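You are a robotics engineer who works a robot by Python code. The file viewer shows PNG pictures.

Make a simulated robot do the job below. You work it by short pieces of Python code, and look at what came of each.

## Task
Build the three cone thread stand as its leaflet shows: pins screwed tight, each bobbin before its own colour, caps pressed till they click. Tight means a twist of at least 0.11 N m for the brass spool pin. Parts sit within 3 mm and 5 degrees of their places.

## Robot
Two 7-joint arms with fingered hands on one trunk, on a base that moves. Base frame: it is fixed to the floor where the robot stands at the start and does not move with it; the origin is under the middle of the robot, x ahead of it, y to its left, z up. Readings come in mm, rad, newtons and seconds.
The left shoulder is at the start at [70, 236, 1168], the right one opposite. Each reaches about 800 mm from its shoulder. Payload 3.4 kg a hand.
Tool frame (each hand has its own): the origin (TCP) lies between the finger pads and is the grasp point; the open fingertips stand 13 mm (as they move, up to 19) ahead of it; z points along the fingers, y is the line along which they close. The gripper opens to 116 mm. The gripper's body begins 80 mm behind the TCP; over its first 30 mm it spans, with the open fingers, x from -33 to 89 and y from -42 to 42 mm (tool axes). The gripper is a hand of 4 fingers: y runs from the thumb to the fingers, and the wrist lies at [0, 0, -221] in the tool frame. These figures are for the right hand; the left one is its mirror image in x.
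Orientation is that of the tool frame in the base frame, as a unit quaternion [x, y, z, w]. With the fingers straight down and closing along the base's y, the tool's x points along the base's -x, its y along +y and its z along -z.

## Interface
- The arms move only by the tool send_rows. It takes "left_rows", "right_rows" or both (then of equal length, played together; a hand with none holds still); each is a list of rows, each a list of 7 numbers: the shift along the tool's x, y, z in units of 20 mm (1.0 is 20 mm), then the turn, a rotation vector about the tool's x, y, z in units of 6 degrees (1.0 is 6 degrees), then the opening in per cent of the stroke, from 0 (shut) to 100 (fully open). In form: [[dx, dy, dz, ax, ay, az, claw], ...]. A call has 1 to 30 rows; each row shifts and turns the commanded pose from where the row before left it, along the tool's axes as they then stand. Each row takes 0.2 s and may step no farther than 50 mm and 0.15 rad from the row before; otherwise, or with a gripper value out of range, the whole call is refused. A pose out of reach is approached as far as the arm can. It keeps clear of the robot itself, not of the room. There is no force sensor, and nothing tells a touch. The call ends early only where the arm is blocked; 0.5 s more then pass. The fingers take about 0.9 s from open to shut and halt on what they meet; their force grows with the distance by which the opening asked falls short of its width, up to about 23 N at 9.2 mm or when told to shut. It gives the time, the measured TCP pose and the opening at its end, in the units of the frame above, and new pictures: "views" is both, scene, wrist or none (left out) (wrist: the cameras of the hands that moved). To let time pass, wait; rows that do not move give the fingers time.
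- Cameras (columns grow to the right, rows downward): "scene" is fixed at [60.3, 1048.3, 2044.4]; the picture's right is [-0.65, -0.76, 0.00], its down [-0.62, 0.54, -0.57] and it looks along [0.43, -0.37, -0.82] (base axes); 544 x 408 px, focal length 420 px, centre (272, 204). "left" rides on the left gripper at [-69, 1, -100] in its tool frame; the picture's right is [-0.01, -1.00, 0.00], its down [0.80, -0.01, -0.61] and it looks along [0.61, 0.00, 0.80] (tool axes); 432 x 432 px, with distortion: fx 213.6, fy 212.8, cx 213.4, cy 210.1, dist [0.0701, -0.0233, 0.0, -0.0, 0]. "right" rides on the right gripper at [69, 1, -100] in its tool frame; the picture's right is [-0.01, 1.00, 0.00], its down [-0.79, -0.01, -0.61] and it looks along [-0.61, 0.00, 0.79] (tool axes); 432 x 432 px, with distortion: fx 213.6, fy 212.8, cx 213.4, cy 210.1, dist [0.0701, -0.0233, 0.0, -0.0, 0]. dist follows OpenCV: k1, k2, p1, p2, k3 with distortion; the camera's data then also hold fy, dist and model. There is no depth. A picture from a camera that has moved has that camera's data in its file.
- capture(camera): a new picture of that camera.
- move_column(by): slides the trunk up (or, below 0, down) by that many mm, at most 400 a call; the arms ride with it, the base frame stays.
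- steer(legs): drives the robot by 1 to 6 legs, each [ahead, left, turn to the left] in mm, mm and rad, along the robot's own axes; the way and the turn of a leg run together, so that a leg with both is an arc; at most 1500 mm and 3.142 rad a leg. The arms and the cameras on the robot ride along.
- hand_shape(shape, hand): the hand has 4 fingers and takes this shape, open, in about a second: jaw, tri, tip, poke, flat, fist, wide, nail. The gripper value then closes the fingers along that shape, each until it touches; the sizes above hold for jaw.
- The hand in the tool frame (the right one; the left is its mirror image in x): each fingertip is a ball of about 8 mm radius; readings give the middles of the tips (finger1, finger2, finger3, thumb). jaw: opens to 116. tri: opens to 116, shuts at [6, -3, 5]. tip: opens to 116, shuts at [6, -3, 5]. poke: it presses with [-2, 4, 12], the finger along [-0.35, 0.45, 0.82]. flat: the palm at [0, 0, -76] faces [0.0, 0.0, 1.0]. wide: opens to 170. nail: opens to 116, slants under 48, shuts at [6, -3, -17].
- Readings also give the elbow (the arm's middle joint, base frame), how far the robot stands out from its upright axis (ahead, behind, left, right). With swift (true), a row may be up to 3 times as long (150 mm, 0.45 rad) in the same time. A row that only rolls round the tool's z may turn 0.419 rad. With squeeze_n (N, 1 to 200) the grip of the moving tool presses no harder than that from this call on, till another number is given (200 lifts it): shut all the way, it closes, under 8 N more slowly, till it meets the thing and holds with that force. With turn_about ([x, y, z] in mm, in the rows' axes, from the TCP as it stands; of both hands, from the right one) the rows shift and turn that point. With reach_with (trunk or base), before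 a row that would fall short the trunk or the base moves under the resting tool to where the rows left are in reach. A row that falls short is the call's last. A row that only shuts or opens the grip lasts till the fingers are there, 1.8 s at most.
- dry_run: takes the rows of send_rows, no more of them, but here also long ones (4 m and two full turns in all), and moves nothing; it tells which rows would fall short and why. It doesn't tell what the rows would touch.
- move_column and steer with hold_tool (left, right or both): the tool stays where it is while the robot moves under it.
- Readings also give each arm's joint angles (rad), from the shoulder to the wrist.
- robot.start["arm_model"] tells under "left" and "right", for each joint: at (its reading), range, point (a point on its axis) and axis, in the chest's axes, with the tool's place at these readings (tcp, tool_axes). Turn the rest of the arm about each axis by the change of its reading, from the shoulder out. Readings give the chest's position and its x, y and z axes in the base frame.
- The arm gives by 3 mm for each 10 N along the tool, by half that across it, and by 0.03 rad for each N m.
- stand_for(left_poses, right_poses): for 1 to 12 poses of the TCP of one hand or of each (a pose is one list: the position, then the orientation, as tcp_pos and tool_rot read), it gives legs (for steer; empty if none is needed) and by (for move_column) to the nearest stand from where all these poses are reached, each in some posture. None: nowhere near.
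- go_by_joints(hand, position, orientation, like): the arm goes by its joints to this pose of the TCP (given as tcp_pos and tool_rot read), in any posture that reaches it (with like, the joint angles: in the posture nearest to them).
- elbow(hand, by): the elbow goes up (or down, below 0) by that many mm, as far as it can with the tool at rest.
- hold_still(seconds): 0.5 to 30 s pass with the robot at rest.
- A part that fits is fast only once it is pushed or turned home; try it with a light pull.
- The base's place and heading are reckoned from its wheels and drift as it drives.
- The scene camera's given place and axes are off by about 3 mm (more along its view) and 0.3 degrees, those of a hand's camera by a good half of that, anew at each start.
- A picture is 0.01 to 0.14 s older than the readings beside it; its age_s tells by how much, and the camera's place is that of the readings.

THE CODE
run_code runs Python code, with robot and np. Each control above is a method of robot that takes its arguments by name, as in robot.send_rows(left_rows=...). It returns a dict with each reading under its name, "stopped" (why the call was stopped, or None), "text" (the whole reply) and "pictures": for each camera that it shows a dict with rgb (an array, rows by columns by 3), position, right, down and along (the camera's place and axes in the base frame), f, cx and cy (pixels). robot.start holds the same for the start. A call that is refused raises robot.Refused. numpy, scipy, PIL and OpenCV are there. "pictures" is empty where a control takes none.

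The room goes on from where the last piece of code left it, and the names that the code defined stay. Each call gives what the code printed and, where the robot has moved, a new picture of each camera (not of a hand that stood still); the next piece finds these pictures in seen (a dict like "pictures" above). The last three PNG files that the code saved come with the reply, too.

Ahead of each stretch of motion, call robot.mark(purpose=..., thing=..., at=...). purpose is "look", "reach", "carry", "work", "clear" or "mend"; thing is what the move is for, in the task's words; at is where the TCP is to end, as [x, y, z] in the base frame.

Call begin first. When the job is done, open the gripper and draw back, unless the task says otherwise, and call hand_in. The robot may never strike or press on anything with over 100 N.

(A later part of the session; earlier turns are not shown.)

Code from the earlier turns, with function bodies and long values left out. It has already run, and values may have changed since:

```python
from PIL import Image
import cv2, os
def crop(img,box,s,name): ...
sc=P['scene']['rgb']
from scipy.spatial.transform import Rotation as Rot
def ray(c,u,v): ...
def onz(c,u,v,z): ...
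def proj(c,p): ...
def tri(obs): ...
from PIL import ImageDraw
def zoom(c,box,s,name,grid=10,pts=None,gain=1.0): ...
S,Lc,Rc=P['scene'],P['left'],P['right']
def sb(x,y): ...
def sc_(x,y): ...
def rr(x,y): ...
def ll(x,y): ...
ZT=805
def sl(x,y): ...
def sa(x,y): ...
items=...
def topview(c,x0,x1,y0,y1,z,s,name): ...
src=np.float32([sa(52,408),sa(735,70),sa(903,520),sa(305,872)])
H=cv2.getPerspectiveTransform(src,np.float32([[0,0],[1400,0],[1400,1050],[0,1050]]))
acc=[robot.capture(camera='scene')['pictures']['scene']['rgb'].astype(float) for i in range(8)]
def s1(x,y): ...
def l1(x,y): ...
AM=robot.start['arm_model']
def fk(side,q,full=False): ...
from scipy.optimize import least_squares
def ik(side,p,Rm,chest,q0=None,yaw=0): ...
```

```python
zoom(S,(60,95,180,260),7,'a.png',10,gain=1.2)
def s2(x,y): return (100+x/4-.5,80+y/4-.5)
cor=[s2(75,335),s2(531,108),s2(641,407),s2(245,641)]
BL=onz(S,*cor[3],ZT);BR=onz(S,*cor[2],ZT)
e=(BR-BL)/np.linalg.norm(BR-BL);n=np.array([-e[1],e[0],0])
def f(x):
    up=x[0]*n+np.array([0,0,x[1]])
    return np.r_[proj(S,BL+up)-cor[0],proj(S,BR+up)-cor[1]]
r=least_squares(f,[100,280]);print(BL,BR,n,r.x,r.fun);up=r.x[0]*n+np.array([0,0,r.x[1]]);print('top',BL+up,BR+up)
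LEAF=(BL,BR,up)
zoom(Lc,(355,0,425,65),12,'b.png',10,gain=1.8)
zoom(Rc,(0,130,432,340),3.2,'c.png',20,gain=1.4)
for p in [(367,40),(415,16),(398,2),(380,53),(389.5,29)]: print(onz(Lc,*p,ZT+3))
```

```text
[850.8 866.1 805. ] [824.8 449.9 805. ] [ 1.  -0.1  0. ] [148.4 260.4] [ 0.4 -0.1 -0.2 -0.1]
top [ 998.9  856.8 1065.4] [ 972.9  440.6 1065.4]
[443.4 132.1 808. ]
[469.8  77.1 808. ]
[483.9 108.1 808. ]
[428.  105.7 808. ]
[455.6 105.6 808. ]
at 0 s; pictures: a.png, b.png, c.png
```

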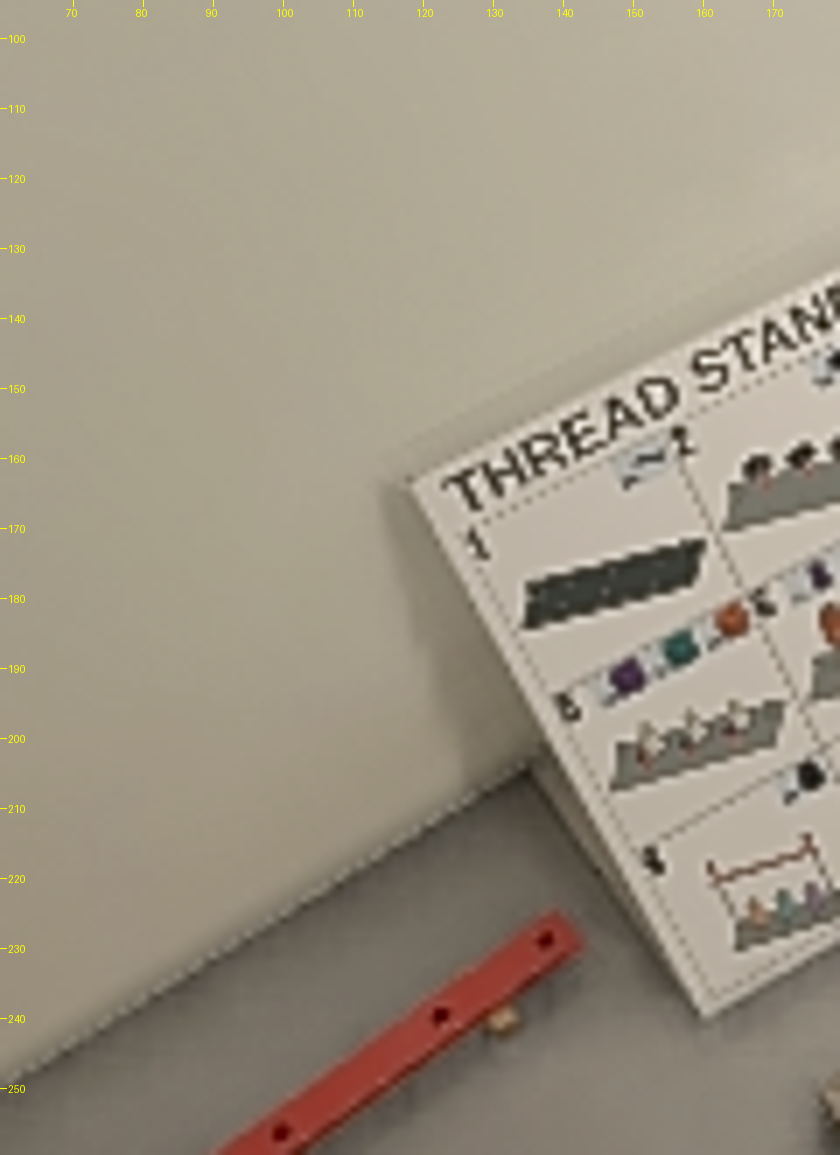

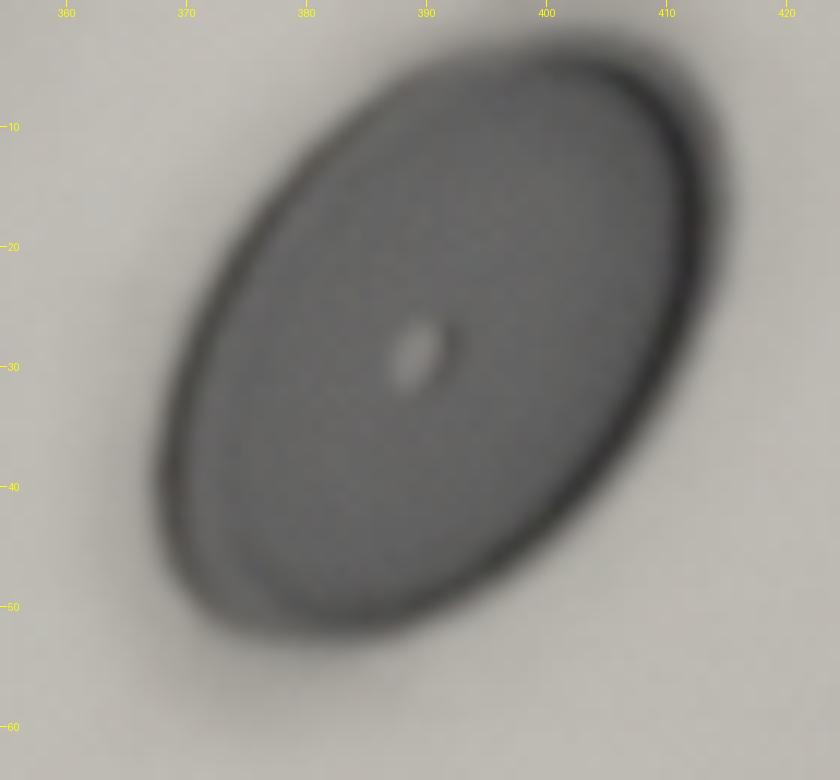

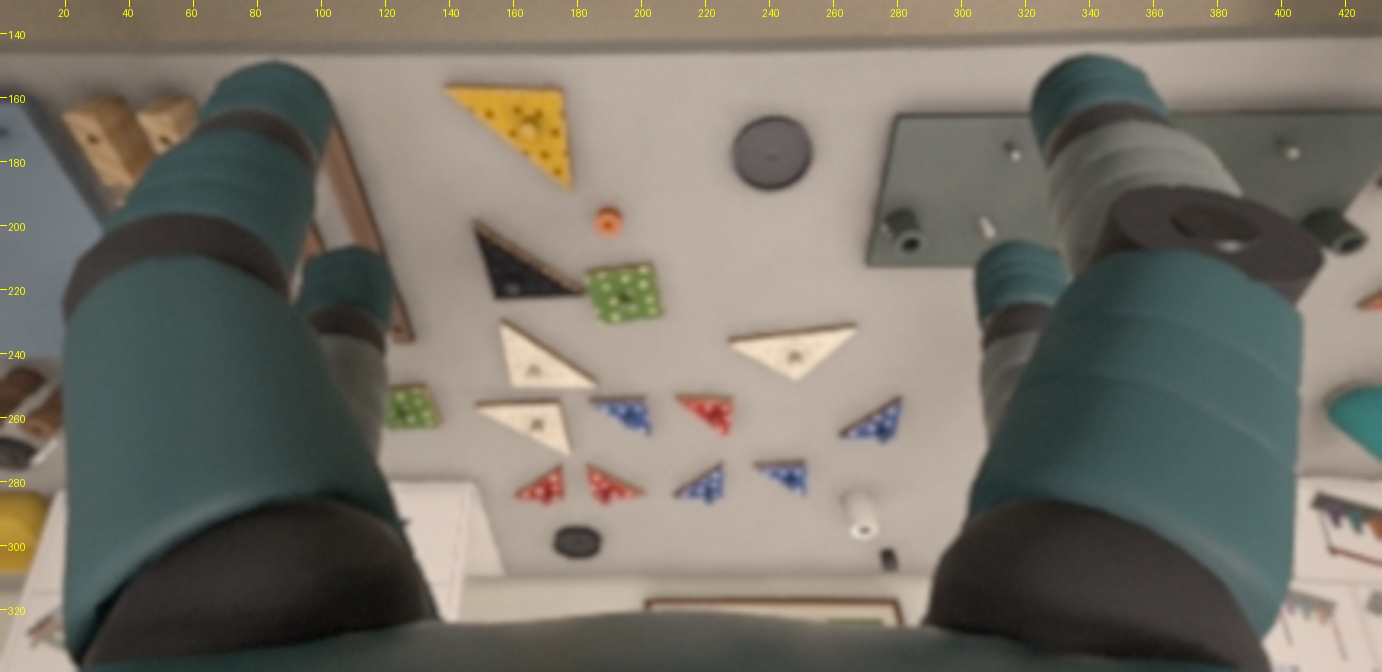

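```python
ST=dict(robot.start)
def upd(r):
    for k,v in r.items():
        if k not in('pictures',): ST[k]=v
    return r
def meas(side): return np.array(ST[side+'_tcp_pos'],float),Rot.from_quat(ST[side+'_tool_rot']).as_matrix()
def Ry(yaw,tilt=0,tdir=0):
    "fingers down, tool x at heading yaw (deg); fingers leaning by tilt toward heading tdir"
    a=np.radians(yaw);R=np.array([[np.cos(a),np.sin(a),0],[np.sin(a),-np.cos(a),0],[0,0,-1]]).T
    t=np.radians(tdir)
    return Rot.from_rotvec(np.radians(tilt)*np.array([np.sin(t),-np.cos(t),0])).as_matrix()@R
def yawof(R): return np.degrees(np.arctan2(R[1,0],R[0,0]))
CMD={s:meas(s) for s in('left','right')}; OP={'left':100.,'right':100.}
def dense(side,wps,blend=40):
    p0,R0=CMD[side];W=[(np.array(p0),R0,OP[side])]
    for w in wps:
        p=W[-1][0] if w[0] is None else np.array(w[0],float)
        R=W[-1][1] if len(w)<2 or w[1] is None else w[1]
        o=W[-1][2] if len(w)<3 or w[2] is None else float(w[2])
        W.append((p,R,o))
    n=len(W)-1;M=200;ss=np.linspace(0,n,n*M+1)
    Pp=np.array([w[0] for w in W]);pos=np.stack([np.interp(ss,np.arange(n+1),Pp[:,k]) for k in range(3)],1)
    for i in range(1,n):
        l0=np.linalg.norm(Pp[i]-Pp[i-1]);l1=np.linalg.norm(Pp[i+1]-Pp[i])
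        if l0<1e-6 or l1<1e-6: continue
        a=min(.5,blend/l0);b=min(.5,blend/l1);A=Pp[i]+(Pp[i-1]-Pp[i])*a;B=Pp[i]+(Pp[i+1]-Pp[i])*b
        m=(ss>=i-a)&(ss<=i+b);s=ss[m];t=np.where(s<i,.5*(s-(i-a))/a,.5+.5*(s-i)/b)[:,None]
        pos[m]=(1-t)**2*A+2*t*(1-t)*Pp[i]+t*t*B
    from scipy.spatial.transform import Slerp
    rots=Slerp(np.arange(n+1),Rot.from_matrix([w[1] for w in W]))
    op=np.interp(ss,np.arange(n+1),[w[2] for w in W])
    return ss,pos,rots,op
def plan(side,wps,v=40,w=0.14,blend=40,N=None,ramp=2):
    ss,pos,rots,op=dense(side,wps,blend);Rs=rots(ss)
    c=np.maximum(np.linalg.norm(np.diff(pos,axis=0),axis=1)/v,(Rs[:-1].inv()*Rs[1:]).magnitude()/w)+1e-7
    C=np.r_[0,np.cumsum(c)];n=max(1,int(np.ceil(C[-1]-1e-3)))
    prof=lambda n:np.minimum(1,np.minimum(np.arange(1,n+1),np.arange(n,0,-1))/(ramp+1))
    while prof(n).sum()<C[-1]-1e-3: n+=1
    if N: n=max(n,N)
    u=np.cumsum(prof(n));u=u/u[-1]*C[-1];sk=np.interp(u,C,ss)
    p,R=CMD[side];rows=[];poses=[]
    for s in sk:
        q=np.array([np.interp(s,ss,pos[:,k]) for k in range(3)]);Q=rots(s).as_matrix()
        rows.append([*(R.T@(q-p)/20),*(Rot.from_matrix(R.T@Q).as_rotvec()/np.radians(6)),float(np.clip(np.interp(s,ss,op),0,100))]);p,R=q,Q;poses.append((p,R))
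    return [[float(x) for x in r] for r in rows],poses
PICS=[];EPOCH=[0]
def keep(r):
    for k,c in r.get('pictures',{}).items():
        c=dict(c);c['cam']=k;c['epoch']=EPOCH[0]
        if k!='scene': c['tcp'],c['R']=meas(k);c['tips']=np.array(ST[k+'_fingertips'])
        c['id']=len(PICS);PICS.append(c);LAST[k]=c
LAST={};keep(robot.start)
def status(side):
    p,R=meas(side);pc,Rc_=CMD[side]
    print(side,'tcp',p,'meas-cmd',p-pc,'rot err deg',np.round(np.degrees(Rot.from_matrix(R@Rc_.T).as_rotvec()),2).tolist(),'grip',ST[side+'_grip_width'],'q',np.round(ST[side+'_joint angles'],2).tolist(),'elbow',ST[side+'_elbow'])
def go(left=None,right=None,views='wrist',dry=False,kw={},**k):
    pl={s:plan(s,w,**k) for s,w in(('left',left),('right',right)) if w}
    n=max(len(x[0]) for x in pl.values());k2=dict(k);k2['N']=n
    pl={s:plan(s,w,**k2) for s,w in(('left',left),('right',right)) if w}
    if dry:
        print(n,'rows')
        if n>30:
            pl2={}
            for s,(rows,poses) in pl.items():
                idx=np.unique(np.linspace(0,n-1,30).round().astype(int));p,R=CMD[s];rw=[]
                for i in idx:
                    q,Q=poses[i];rw.append([*map(float,R.T@(q-p)/20),*map(float,Rot.from_matrix(R.T@Q).as_rotvec()/np.radians(6)),rows[i][6]]);p,R=q,Q
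                pl2[s]=(rw,None)
            pl=pl2
        r=robot.dry_run(**{s+'_rows':x[0] for s,x in pl.items()});print(r['text']);return r
    for i in range(0,n,30):
        a={s+'_rows':x[0][i:i+30] for s,x in pl.items()}
        if i+30>=n and views: a['views']=views
        r=upd(robot.send_rows(**a,**kw))
        for s,x in pl.items(): j=min(n,i+30)-1;CMD[s]=x[1][j];OP[s]=x[0][j][6]
        if r['stopped']: print('STOPPED',r['stopped'],'\n',r['text']);break
    keep(r)
    for s in pl: status(s)
    return r
pct=lambda mm:mm/116*100
print(Ry(180))
go(left=[([415,260,1030],Ry(270),None),([450,110,930],Ry(359),pct(66))],dry=True)
```

```text
[[-1.  0.  0.]
 [ 0.  1.  0.]
 [ 0.  0. -1.]]
25 rows
every row is in reach
left fingertips at the last pose, as now bent (base frame): [[428.0, 44.0, 926.0], [466.0, 43.0, 927.0], [468.0, 175.0, 927.0], [430.0, 176.0, 927.0]]
at 0 s; pictures: scene
```

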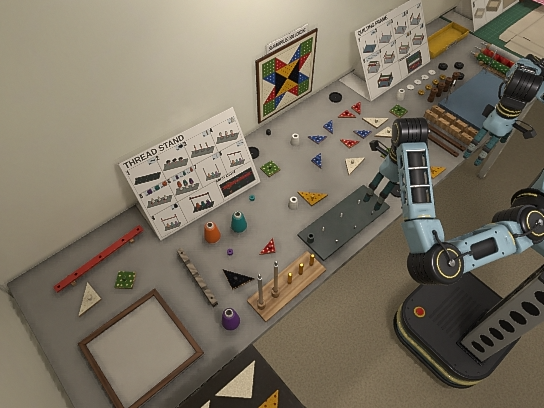

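```python
robot.mark(purpose='reach',thing='felt disc (near one)',at=[455,104,815])
r=go(left=[([415,250,1030],Ry(270),None),([454,108,925],Ry(360),pct(72))],views='both')
print(r['text'])
```

```text
left tcp [452.5 108.  926.4] meas-cmd [-1.5  0.   1.4] rot err deg [0.23, -0.0, 0.0] grip 71.9 q [1.76, 0.61, -1.84, 1.82, -1.46, 1.38, 2.74] elbow [306.6, 370.8, 1203.2]
t: 6.2
left_tcp_pos: [452.5, 108.0, 926.4]
left_tool_rot: [1.0, 0.0, 0.0, -0.002]
left_grip_width: 71.9
left_shape: jaw
left_fingertips: [[-19.3, 44.0, 4.7], [19.5, 44.2, 4.9], [18.7, -44.0, 5.6], [-18.9, -44.2, 5.1]]
left_joint angles: [1.758, 0.611, -1.841, 1.815, -1.463, 1.379, 2.745]
left_elbow: [306.6, 370.8, 1203.2]
right_tcp_pos: [282.4, 36.2, 1137.3]
right_tool_rot: [0.0, 1.0, -0.001, -0.001]
right_grip_width: 116.0
right_shape: jaw
right_fingertips: [[19.9, 65.2, 4.7], [-18.6, 66.2, 4.8], [-19.3, -65.4, 5.8], [18.6, -67.0, 4.7]]
right_joint angles: [1.721, 0.068, -1.066, 1.854, 1.885, -2.011, 0.323]
right_elbow: [338.7, -230.9, 1222.9]
left joints allow a turn about the tool's z of: [5.76, -0.175]
trunk travel left (down, up): [-675.0, 265.0]
robot x, y, heading: [-1.7, -0.6, 0.004]
stands out: [498.0, 263.0, 439.0, 302.0]
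chest position: [3.3, 1.3, 1167.0]
chest axes: [[1.0, 0.0, -0.0028], [0.0, 1.0, -0.0007], [0.0028, 0.0007, 1.0]]
at 6 s; pictures: scene, left
```

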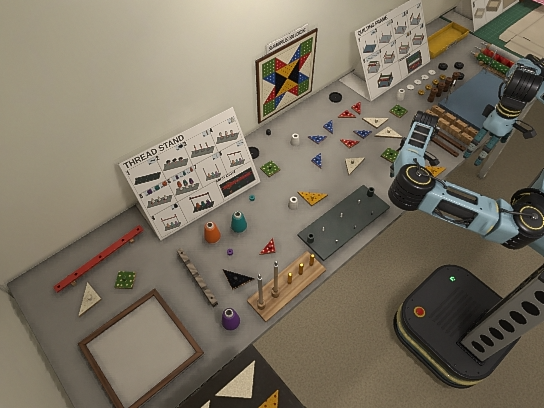

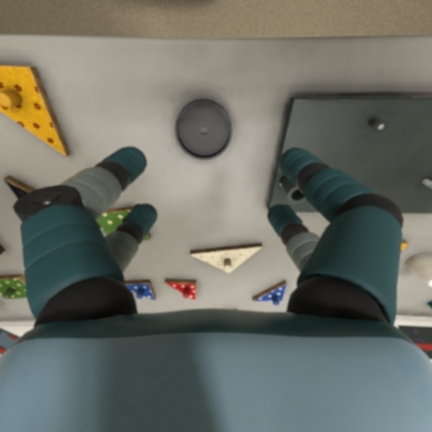

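```python
print(r['pictures'].keys(), seen.keys())
c=LAST['left'];S2=LAST['scene']
print({a:b for a,b in c.items() if a!='rgb'})
zoom(c,(160,80,432,230),5,'a.png',10,gain=1.6)
zoom(S2,(320,70,480,230),7,'b.png',10,gain=1.2)
```

```text
dict_keys(['scene', 'left']) dict_keys(['scene', 'right', 'left'])
{'position': array([ 383. ,  106.8, 1026.8]), 'right': array([-0.,  1.,  0.]), 'down': array([0.8, 0. , 0.6]), 'along': array([ 0.6,  0. , -0.8]), 'f': 213.6, 'cx': 213.4, 'cy': 210.1, 'fy': 212.8, 'dist': array([ 0.1, -0. ,  0. , -0. ,  0. ]), 'model': 'radial', 'age_s': 0.035, 'cam': 'left', 'epoch': 0, 'tcp': array([452.5, 108. , 926.4]), 'R': array([[ 1.,  0.,  0.],
       [ 0., -1.,  0.],
       [ 0., -0., -1.]]), 'tips': array([[-19.3,  44. ,   4.7],
       [ 19.5,  44.2,   4.9],
       [ 18.7, -44. ,   5.6],
       [-18.9, -44.2,   5.1]]), 'id': 4}
at 6 s; pictures: a.png, b.png
```

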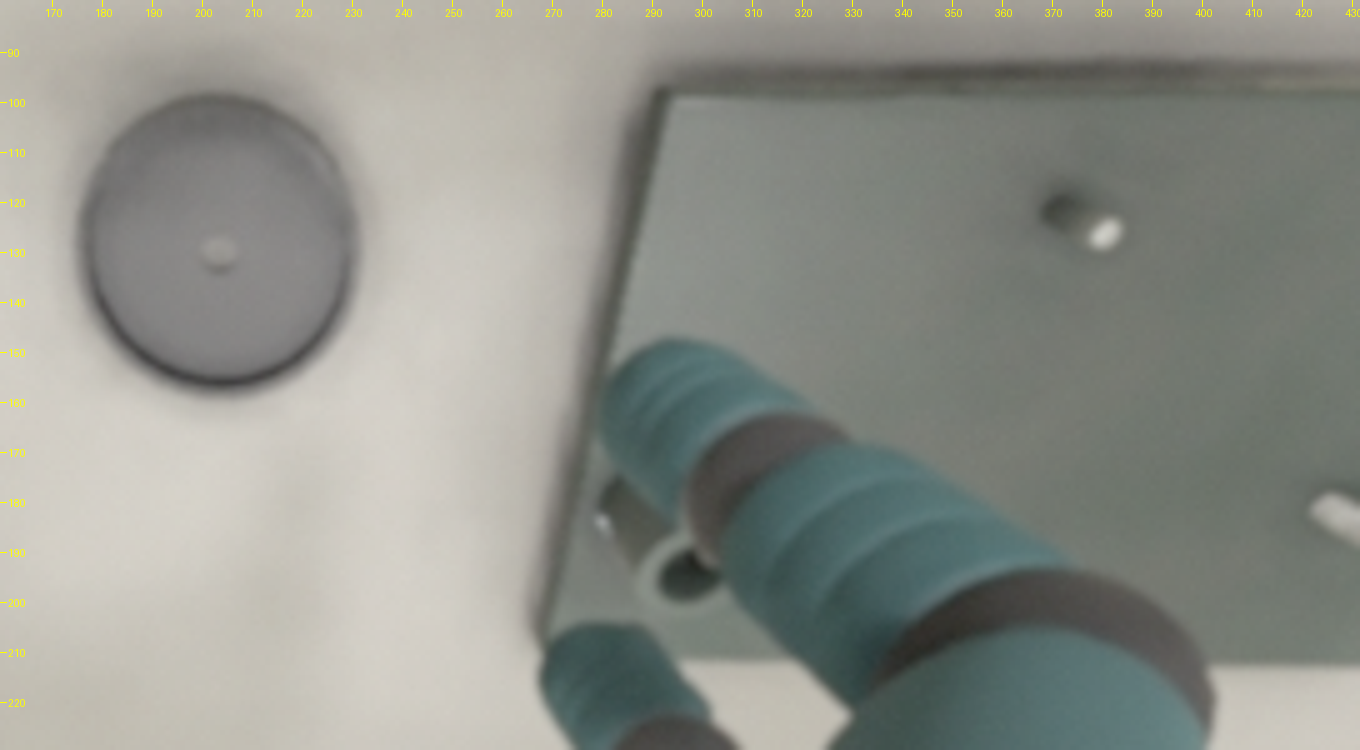

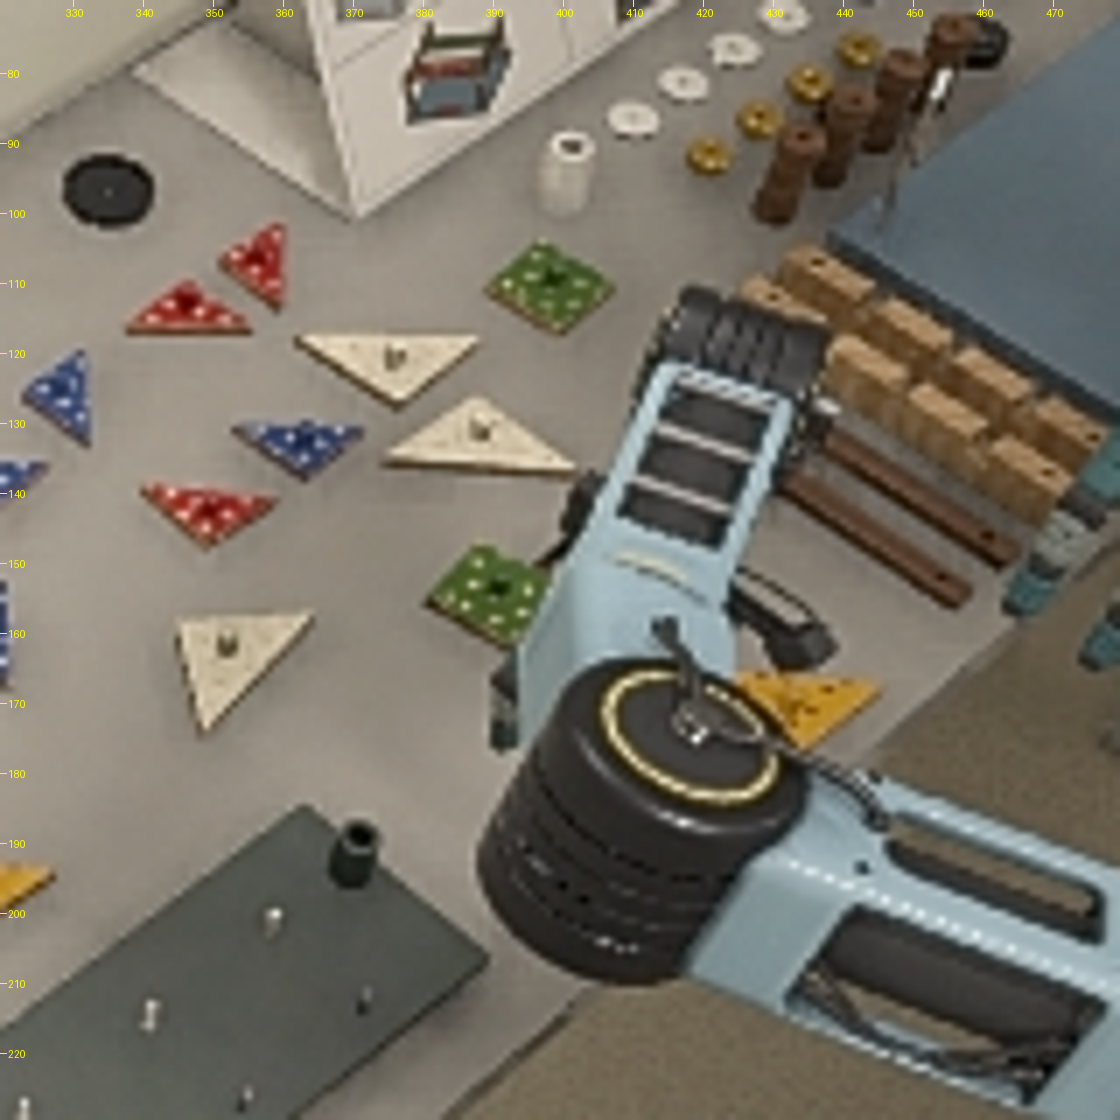

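```python
def Z(box,s): return lambda x,y:(box[0]+x/s-.5,box[1]+y/s-.5)
z1=Z((160,80),5); z2=Z((320,70),7)
print('hole',tri([(c,*z1(219,252)),(Lc,389.3,28.8)]),tri([(c,*z1(219,252)),(Rc,*rr(566,194))]))
print('peg3 top',tri([(c,*z1(1105,233)),(Lc,*ll(853,120))]),tri([(c,*z1(1105,233)),(Rc,*rr(870,194))]),tri([(c,*z1(1105,233)),(S2,*z2(366,995))]))
print('corner',tri([(c,*z1(668,97)),(Lc,*ll(988,168))]),tri([(c,*z1(668,97)),(Rc,*rr(722,145))]),tri([(c,*z1(668,97)),(S2,*z2(488,958))]))
print('socket',tri([(c,*z1(688,575)),(Rc,*rr(737,304))]),tri([(c,*z1(688,575)),(S2,*z2(359,835))]))
for z in (802,806,810): print(z,[onz(c,*z1(*p),z) for p in [(80,240),(358,240),(218,93),(220,394),(219,252),(202,252),(238,252)]])
```

```text
hole (array([455.2,  97.1, 792. ]), [1.4, 1.4]) (array([448.1,  98.2, 811.6]), [0.3, 0.3])
peg3 top (array([443.4, 258.1, 822.9]), [1.5, 1.5]) (array([441.6, 257. , 826.4]), [1.1, 1.1]) (array([445.4, 253.8, 830.9]), [5.5, 5.5])
corner (array([424. , 180.8, 805.4]), [1.8, 1.8]) (array([422. , 180.9, 806.7]), [0.1, 0.1]) (array([425.6, 178.8, 815.4]), [5.1, 5.1])
socket (array([506.9, 197.2, 836.9]), [0.7, 0.7]) (array([508.6, 193.2, 844.3]), [6.2, 6.2])
802 [array([448.9,  70. , 802. ]), array([448.3, 126.3, 802. ]), array([422.3,  98.5, 802. ]), array([481.4,  97.6, 802. ]), array([450.8,  98.1, 802. ]), array([450.9,  94.6, 802. ]), array([450.8, 101.9, 802. ])]
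806 [array([447.7,  70.7, 806. ]), array([447.1, 125.9, 806. ]), array([421.6,  98.6, 806. ]), array([479.6,  97.8, 806. ]), array([449.6,  98.2, 806. ]), array([449.7,  94.8, 806. ]), array([449.6, 102. , 806. ])]
810 [array([446.5,  71.3, 810. ]), array([446. , 125.6, 810. ]), array([420.9,  98.8, 810. ]), array([477.9,  98. , 810. ]), array([448.4,  98.4, 810. ]), array([448.4,  95. , 810. ]), array([448.4, 102.1, 810. ])]
at 6 s; pictures: none, as the robot has not moved
```

```python
r=go(left=[([452,98,845],None,pct(68))])
c1=c;c2=LAST['left']
zoom(c2,(150,90,432,250),5,'a.png',10,gain=1.6)
print(ST['left_fingertips'])
```

```text
left tcp [451.2  99.3 846. ] meas-cmd [-0.8  1.3  1. ] rot err deg [0.23, -0.0, 0.0] grip 69.2 q [1.61, 0.55, -1.92, 1.75, -1.6, 1.25, 2.78] elbow [318.9, 355.5, 1167.4]
[[-18.9, 43.3, 5.1], [19.3, 41.7, 5.0], [19.4, -41.9, 5.2], [-19.6, -42.6, 5.1]]
at 8 s; pictures: scene, left, a.png
```

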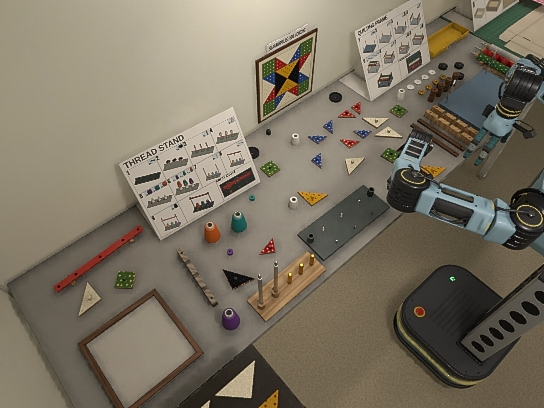

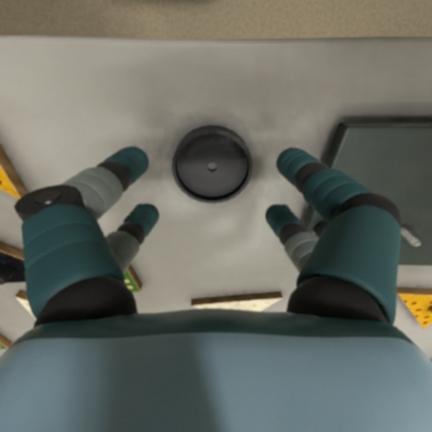

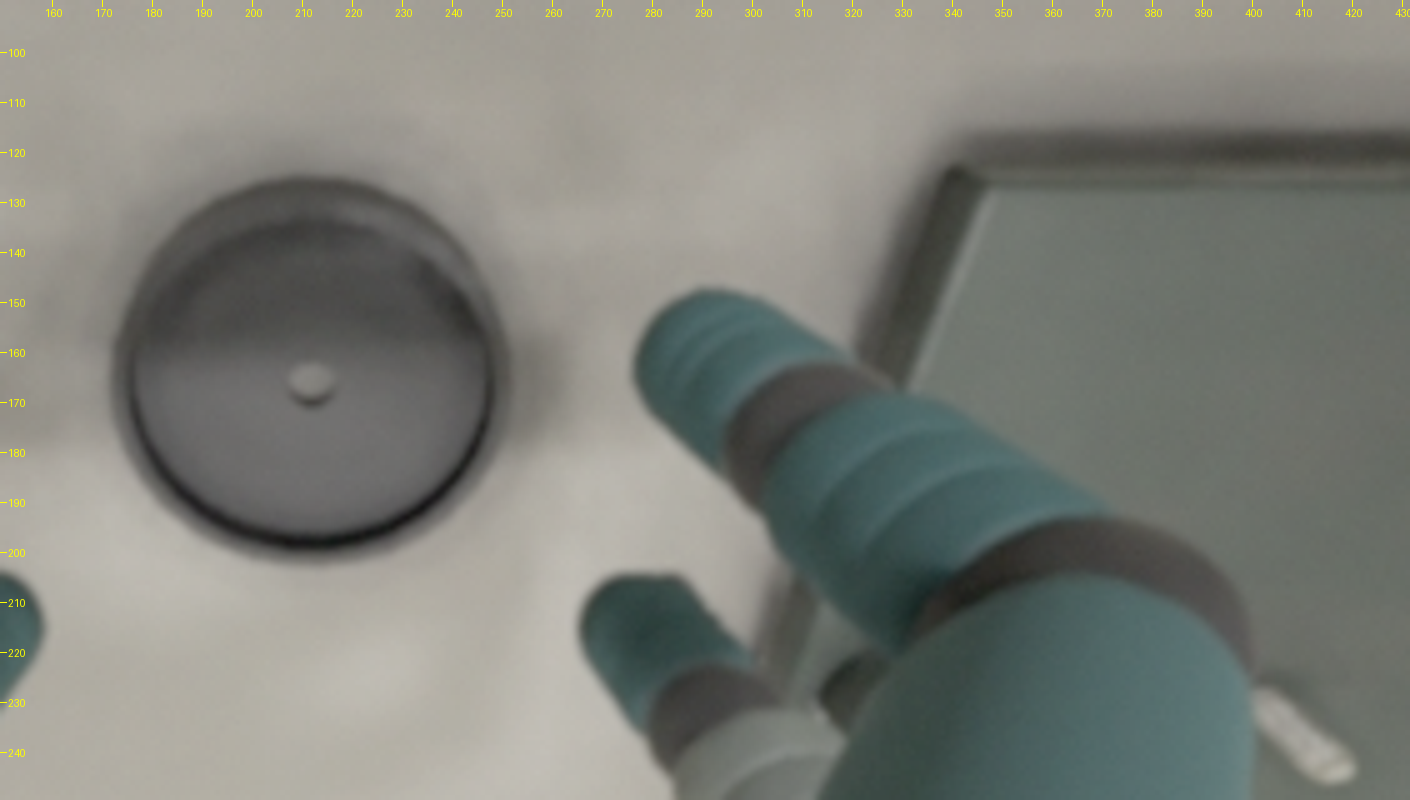

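```python
from scipy.ndimage import map_coordinates, gaussian_filter
def circ(p,r,ang):
    a=np.radians(np.asarray(ang,float));return np.array(p,float)+r*np.stack([np.cos(a),np.sin(a),0*a],1)
def edges(c,pts3,nrm3,pol,w=3.0,chan=None,sig=0.6,thr=1.0):
    "subpixel edge near projected points; pol +1: brighter outward, -1: darker outward, 0: either, 2: colour"
    im=c['rgb'].astype(float)
    uv=np.atleast_2d(proj(c,pts3));tg=np.cross(nrm3,[0,0,1.]) if nrm3.ndim==2 else None
    t2=np.atleast_2d(proj(c,pts3+0.1*tg))-uv;n=np.stack([t2[:,1],-t2[:,0]],1);n/=np.linalg.norm(n,axis=1)[:,None]
    o=np.atleast_2d(proj(c,pts3+0.1*nrm3))-uv;n*=np.sign((n*o).sum(1))[:,None]
    ts=np.arange(-w,w+.01,.1);Q=uv[:,None]+n[:,None]*ts[None,:,None]
    if pol==2:
        g=np.sqrt(sum(np.gradient(map_coordinates(gaussian_filter(im[...,k],sig),[Q[...,1],Q[...,0]],order=3,mode='nearest'),.1,axis=1)**2 for k in range(3)))
    else:
        g=im.mean(2) if chan is None else im@np.array(chan,float)
        g=np.gradient(map_coordinates(gaussian_filter(g,sig),[Q[...,1],Q[...,0]],order=3,mode='nearest'),.1,axis=1)
        g=np.abs(g) if pol==0 else g*pol
    k=g.argmax(1);ok=(k>0)&(k<len(ts)-1)&(g.max(1)>thr)
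    return uv+n*ts[k][:,None],n,ok
def fitc(specs,p0,r0,fixz=False,fixr=False,w=3.0,it=4,chan=None,show=None,s=8,thr=1.0,quiet=False):
    "specs: (camera, angles, polarity); one horizontal circle"
    x=np.r_[p0,r0].astype(float);free=[0,1]+([] if fixz else [2])+([] if fixr else [3])
    for i in range(it):
        obs=[]
        for c,ang,pol in specs:
            ang=np.asarray(ang,float);e,n,ok=edges(c,circ(x[:3],x[3],ang),circ([0,0,0],1,ang),pol,w if i<2 else min(w,1.5),chan,thr=thr)
            obs.append((c,ang[ok],e[ok],n[ok]))
        def f(y):
            xx=x.copy();xx[free]=y
            return np.concatenate([((np.atleast_2d(proj(c,circ(xx[:3],xx[3],a)))-e)*n).sum(1) for c,a,e,n in obs if len(a)])
        R_=least_squares(f,x[free],loss='soft_l1',f_scale=.25);x[free]=R_.x
    if not quiet: print('circle',np.round(x,2).tolist(),'rms px',round(float(np.sqrt(np.mean(R_.fun**2))),2),'n',len(R_.fun))
    if show:
        ims=[]
        for c,a,e,n in obs:
            uv=proj(c,circ(x[:3],x[3],np.arange(0,360,5)));lo=np.floor(uv.min(0)-12).astype(int);hi=np.ceil(uv.max(0)+12).astype(int)
            ss=600/max(hi-lo);ims.append(ov(c,(lo[0],lo[1],hi[0],hi[1]),ss,[uv],e))
        tile(ims,show)
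    return x
def ov(c,box,s,curves=(),pts=None,gain=1.5,grid=10):
    img=(255*(c['rgb']/255.)**(1/gain)).astype(np.uint8)
    im=Image.fromarray(img).crop(tuple(int(b) for b in box));im=im.resize((int(im.width*s),int(im.height*s)),Image.BICUBIC);d=ImageDraw.Draw(im)
    T=lambda uv:(np.atleast_2d(uv)-np.array(box[:2])+.5)*s
    cols=[(255,0,0),(0,255,0),(0,120,255),(255,0,255),(0,255,255),(255,160,0)]
    for i,cv in enumerate(curves):
        for x,y in T(cv): d.ellipse([x-1,y-1,x+1,y+1],fill=cols[i%6])
    if pts is not None and len(pts):
        for x,y in T(pts): d.ellipse([x-1,y-1,x+1,y+1],fill=(255,255,0))
    if grid:
        for u in range((box[0]//grid+1)*grid,box[2],grid):
            x=(u-box[0]+.5)*s; d.line([(x,0),(x,6)],fill=(255,255,0)); d.text((x-8,7),str(u),fill=(255,255,0))
        for v in range((box[1]//grid+1)*grid,box[3],grid):
            y=(v-box[1]+.5)*s; d.line([(0,y),(6,y)],fill=(255,255,0)); d.text((8,y-5),str(v),fill=(255,255,0))
    return im
def tile(ims,name):
    W=sum(i.width for i in ims);H=max(i.height for i in ims);o=Image.new('RGB',(W,H));x=0
    for i in ims:o.paste(i,(x,0));x+=i.width
    o.save(name)
ALL=np.arange(0,360,5.)
def pc(c,p,r): return proj(c,circ(p,r,ALL))
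x=fitc([(c1,ALL,1),(c2,ALL,1)],[450,98,806],28,show='a.png')
h=fitc([(c1,ALL,-1),(c2,ALL,-1)],[451,98,802],3.2,w=2,show='b.png')
z3=Z((150,90),5)
print('corner top',tri([(c1,*z1(668,97)),(c2,*z3(992,187))]),'bottom',tri([(c1,*z1(655,88)),(c2,*z3(950,165))]))
print('stud3 base',tri([(c1,*z1(1322,508)),(c2,*z3(1265,700))]))
print('stud3 top',tri([(Rc,*rr(838,293)),(c2,*z3(1335,768))]))
```

```text
circle [451.06, 98.15, 804.87, 28.87] rms px 0.61 n 130
circle [449.74, 97.9, 805.15, 2.69] rms px 0.39 n 144
corner top (array([421.3, 178.8, 812.2]), [0.3, 0.3]) bottom (array([422.2, 180.4, 799. ]), [0.4, 0.4])
stud3 base (array([462.2, 228.8, 873.9]), [30.8, 30.8])
stud3 top (array([509.8, 260.7, 822.4]), [0.7, 0.7])
at 8 s; pictures: a.png, b.png
```

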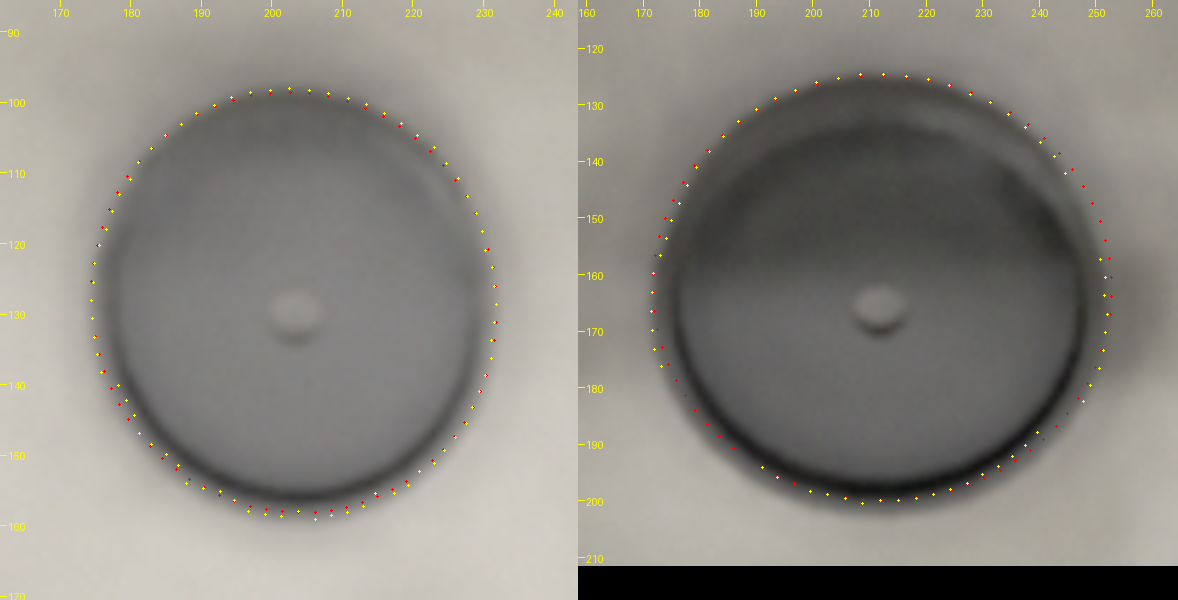

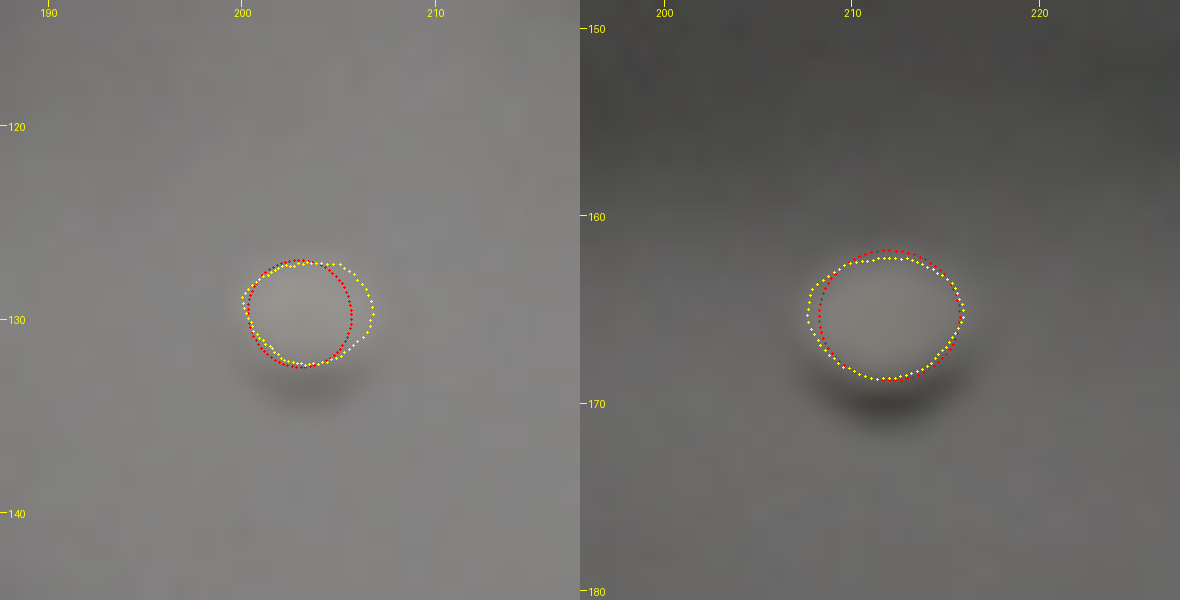

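```python
r=go(left=[([452,97.3,814.5],None,pct(58))],v=15)
c3=LAST['left']
zoom(c3,(110,110,432,290),4.2,'a.png',10,gain=1.6)
print(ST['left_fingertips'])
```

```text
left tcp [451.7  97.8 816.3] meas-cmd [-0.3  0.5  1.8] rot err deg [0.11, -0.0, 0.0] grip 57.3 q [1.55, 0.52, -1.94, 1.7, -1.64, 1.2, 2.78] elbow [320.4, 347.6, 1153.3]
[[-19.8, 36.8, 5.5], [19.0, 38.2, 4.7], [19.3, -37.1, 4.2], [-19.1, -35.8, 5.2]]
at 9 s; pictures: scene, left, a.png
```

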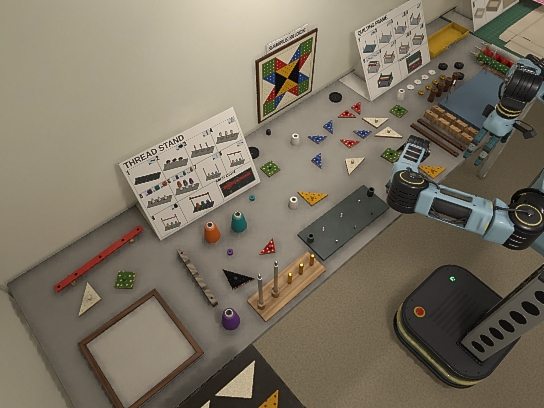

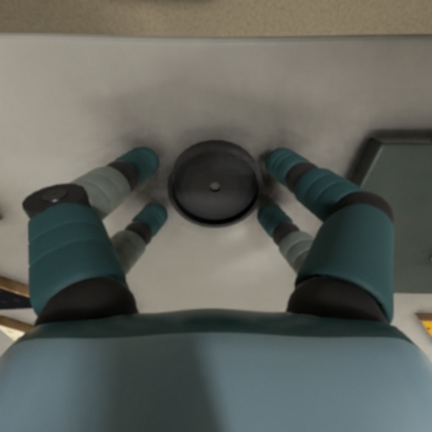

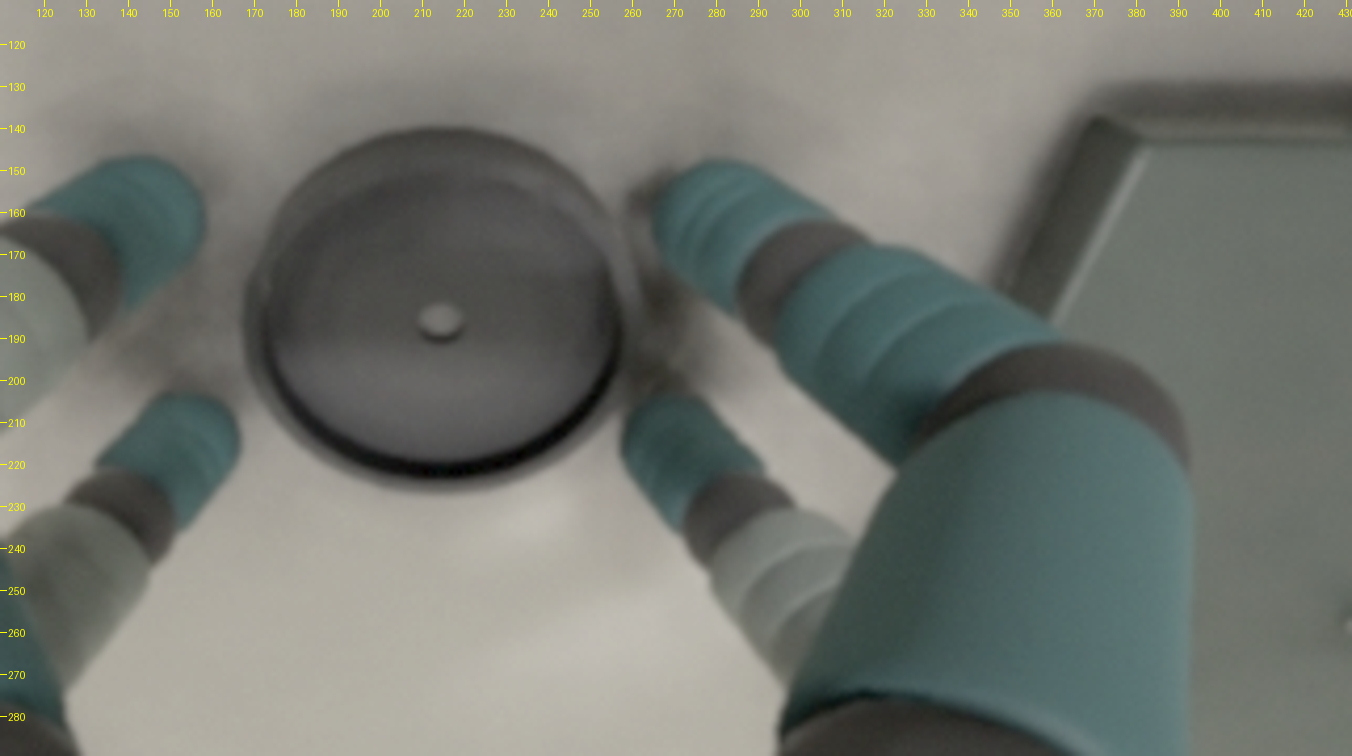

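```python
z4=Z((110,110),4.2)
print('corner top',tri([(c1,*z1(668,97)),(c2,*z3(992,187)),(c3,*z4(1148,143))]),'bottom',tri([(c1,*z1(655,88)),(c2,*z3(950,165)),(c3,*z4(1097,116))]))
print('hole',tri([(c1,*z1(219,252)),(c2,*z3(311,383)),(c3,*z4(440,321))]))
def ballsil(c,p,r):
    d=p-c['position'];L=np.linalg.norm(d);d/=L;a=np.cross(d,[0,0,1.]);a/=np.linalg.norm(a);b=np.cross(d,a);t=np.radians(ALL)
    return proj(c,p-d*r*r/L+r*np.sqrt(1-(r/L)**2)*(np.outer(np.cos(t),a)+np.outer(np.sin(t),b)))
def tipsil(c,tips=None): return [ballsil(c,c['tcp']+c['R']@t,8) for t in (c['tips'] if tips is None else tips)]
nom=np.array([[-19,36.7,5],[19,36.7,5],[19,-36.7,5],[-19,-36.7,5]])
ov(c3,(110,120,320,250),6,[np.vstack(tipsil(c3,nom)),pc(c3,[451,98.3,800],29),pc(c3,[451,98.3,808],29),pc(c3,[451,98.3,803],3.4)]).save('a.png')
```

```text
corner top (array([421.2, 179.5, 810.8]), [0.2, 0.7, 0.9]) bottom (array([421.8, 180.4, 799.3]), [0.0, 0.8, 0.8])
hole (array([452.2,  97.9, 798.7]), [0.4, 1.1, 0.7])
at 9 s; pictures: a.png
```

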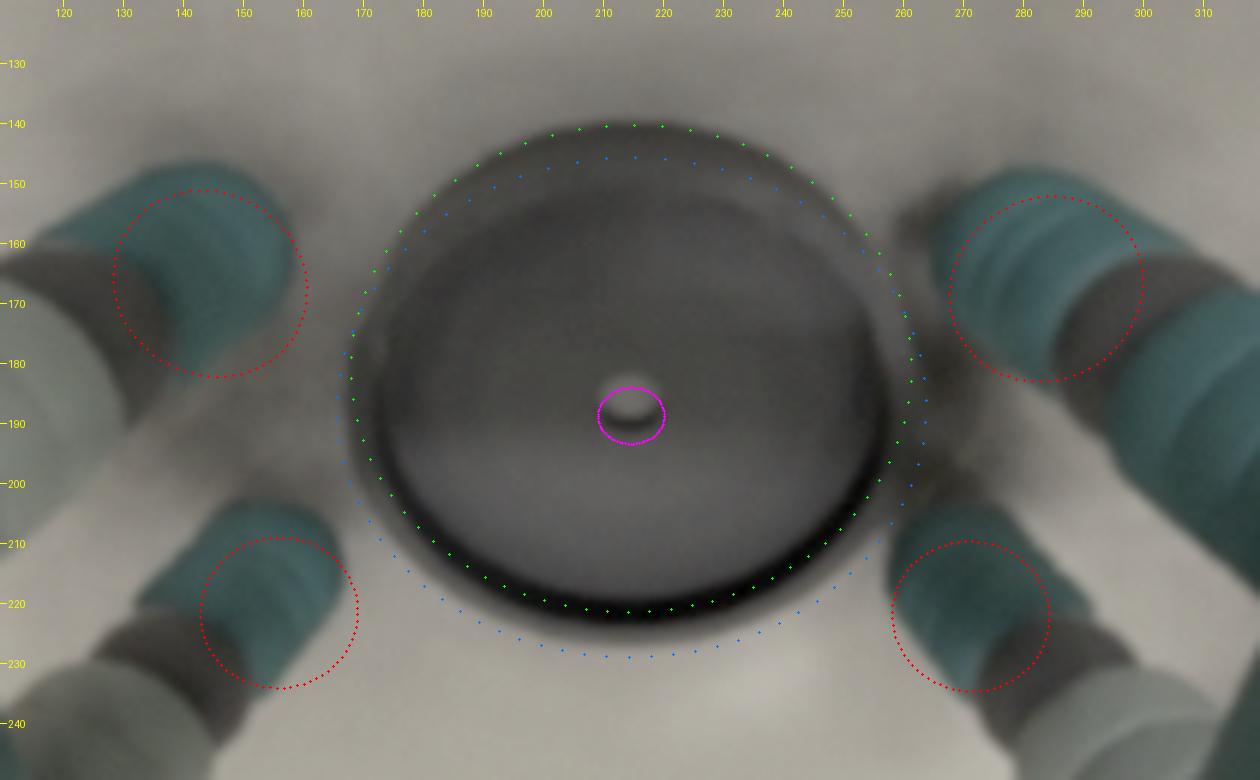

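```python
def grip(side,o,sq=None,views='wrist'):
    k={side+'_rows':[[0,0,0,0,0,0,float(o)]]}
    if sq: k['squeeze_n']=sq
    if views: k['views']=views
    r=upd(robot.send_rows(**k));OP[side]=float(o);keep(r);status(side)
    if r['stopped']: print('STOPPED',r['stopped'])
    return r
def rel(side,d): return CMD[side][0]+np.array(d,float)
go(left=[(rel('left',[1,0.8,-2.3]),)],views=None)
grip('left',0,sq=8); cg=LAST['left'];print(ST['left_fingertips'])
robot.mark(purpose='carry',thing='felt disc (near one)',at=[511,260,825])
go(left=[(rel('left',[0,0,20]),)],v=10); cl=LAST['left']
tile([ov(cg,(140,125,290,245),4.5),ov(cl,(140,125,290,245),4.5)],'a.png')
```

```text
left tcp [452.   97.9 812.4] meas-cmd [-1.  -0.2  0.2] rot err deg [0.11, -0.0, 0.0] grip 57.3 q [1.55, 0.52, -1.95, 1.7, -1.65, 1.19, 2.77] elbow [319.7, 347.3, 1151.3]
left tcp [452.   97.8 812.6] meas-cmd [-1.  -0.3  0.4] rot err deg [0.11, -0.0, 0.0] grip 40.8 q [1.55, 0.52, -1.95, 1.7, -1.65, 1.19, 2.77] elbow [319.7, 347.3, 1151.3]
[[-18.8, 28.8, 4.8], [19.4, 30.8, 4.7], [18.7, -27.7, 5.3], [-19.0, -27.1, 4.2]]
left tcp [452.1  97.6 833.7] meas-cmd [-0.9 -0.5  1.5] rot err deg [0.11, -0.0, 0.0] grip 40.9 q [1.58, 0.53, -1.92, 1.73, -1.62, 1.23, 2.77] elbow [317.6, 350.8, 1161.5]
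at 12 s; pictures: scene, left, a.png
```

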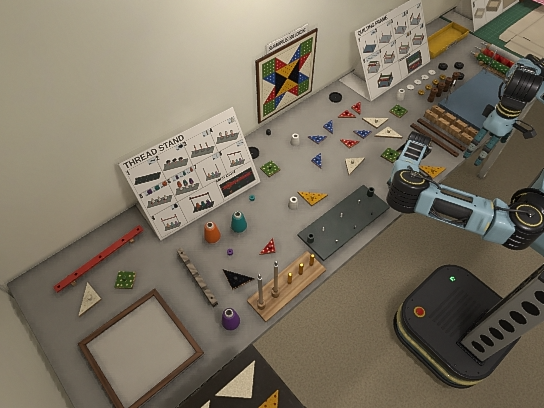

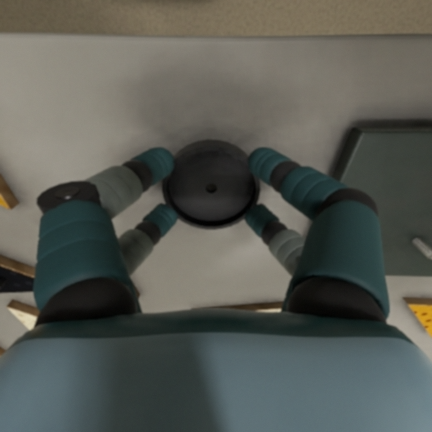

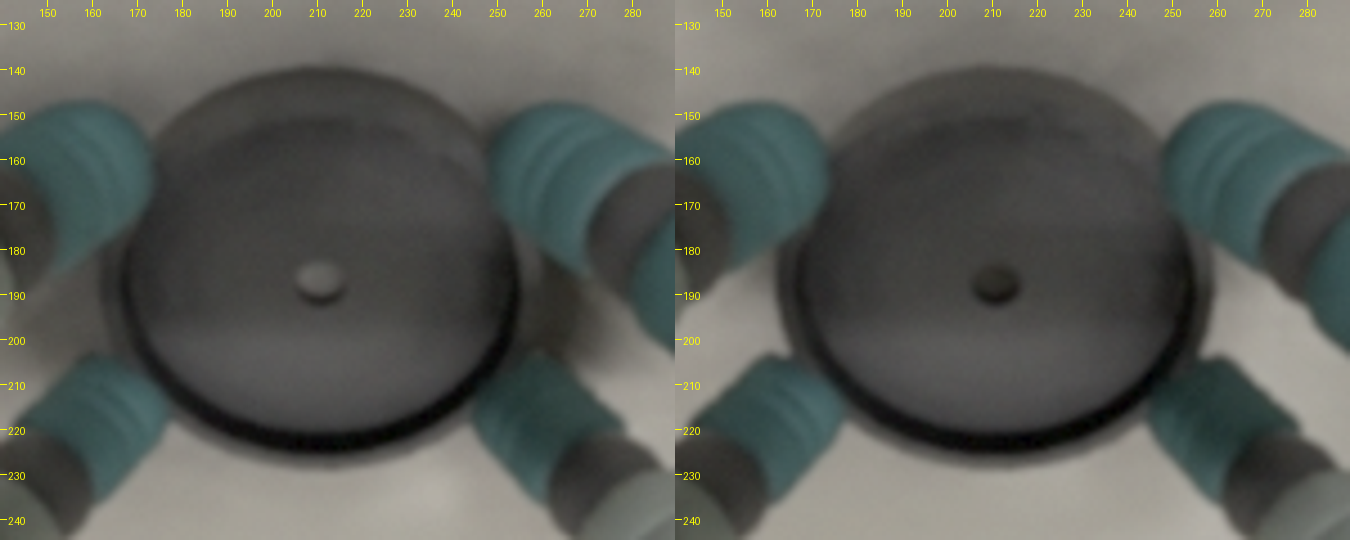

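```python
go(left=[([456,105,880],),([511,259,890],)],v=35); c4=LAST['left']
zoom(c4,(100,50,432,250),4,'a.png',10,gain=1.6)
zoom(cl,(330,110,432,290),5,'b.png',10,gain=1.6)
```

```text
left tcp [509.6 259.2 891. ] meas-cmd [-1.4  0.2  1. ] rot err deg [0.11, 0.11, 0.0] grip 40.8 q [1.68, 0.88, -1.88, 1.61, -1.51, 1.34, 2.28] elbow [264.9, 430.7, 1183.6]
at 14 s; pictures: scene, left, a.png, b.png
```

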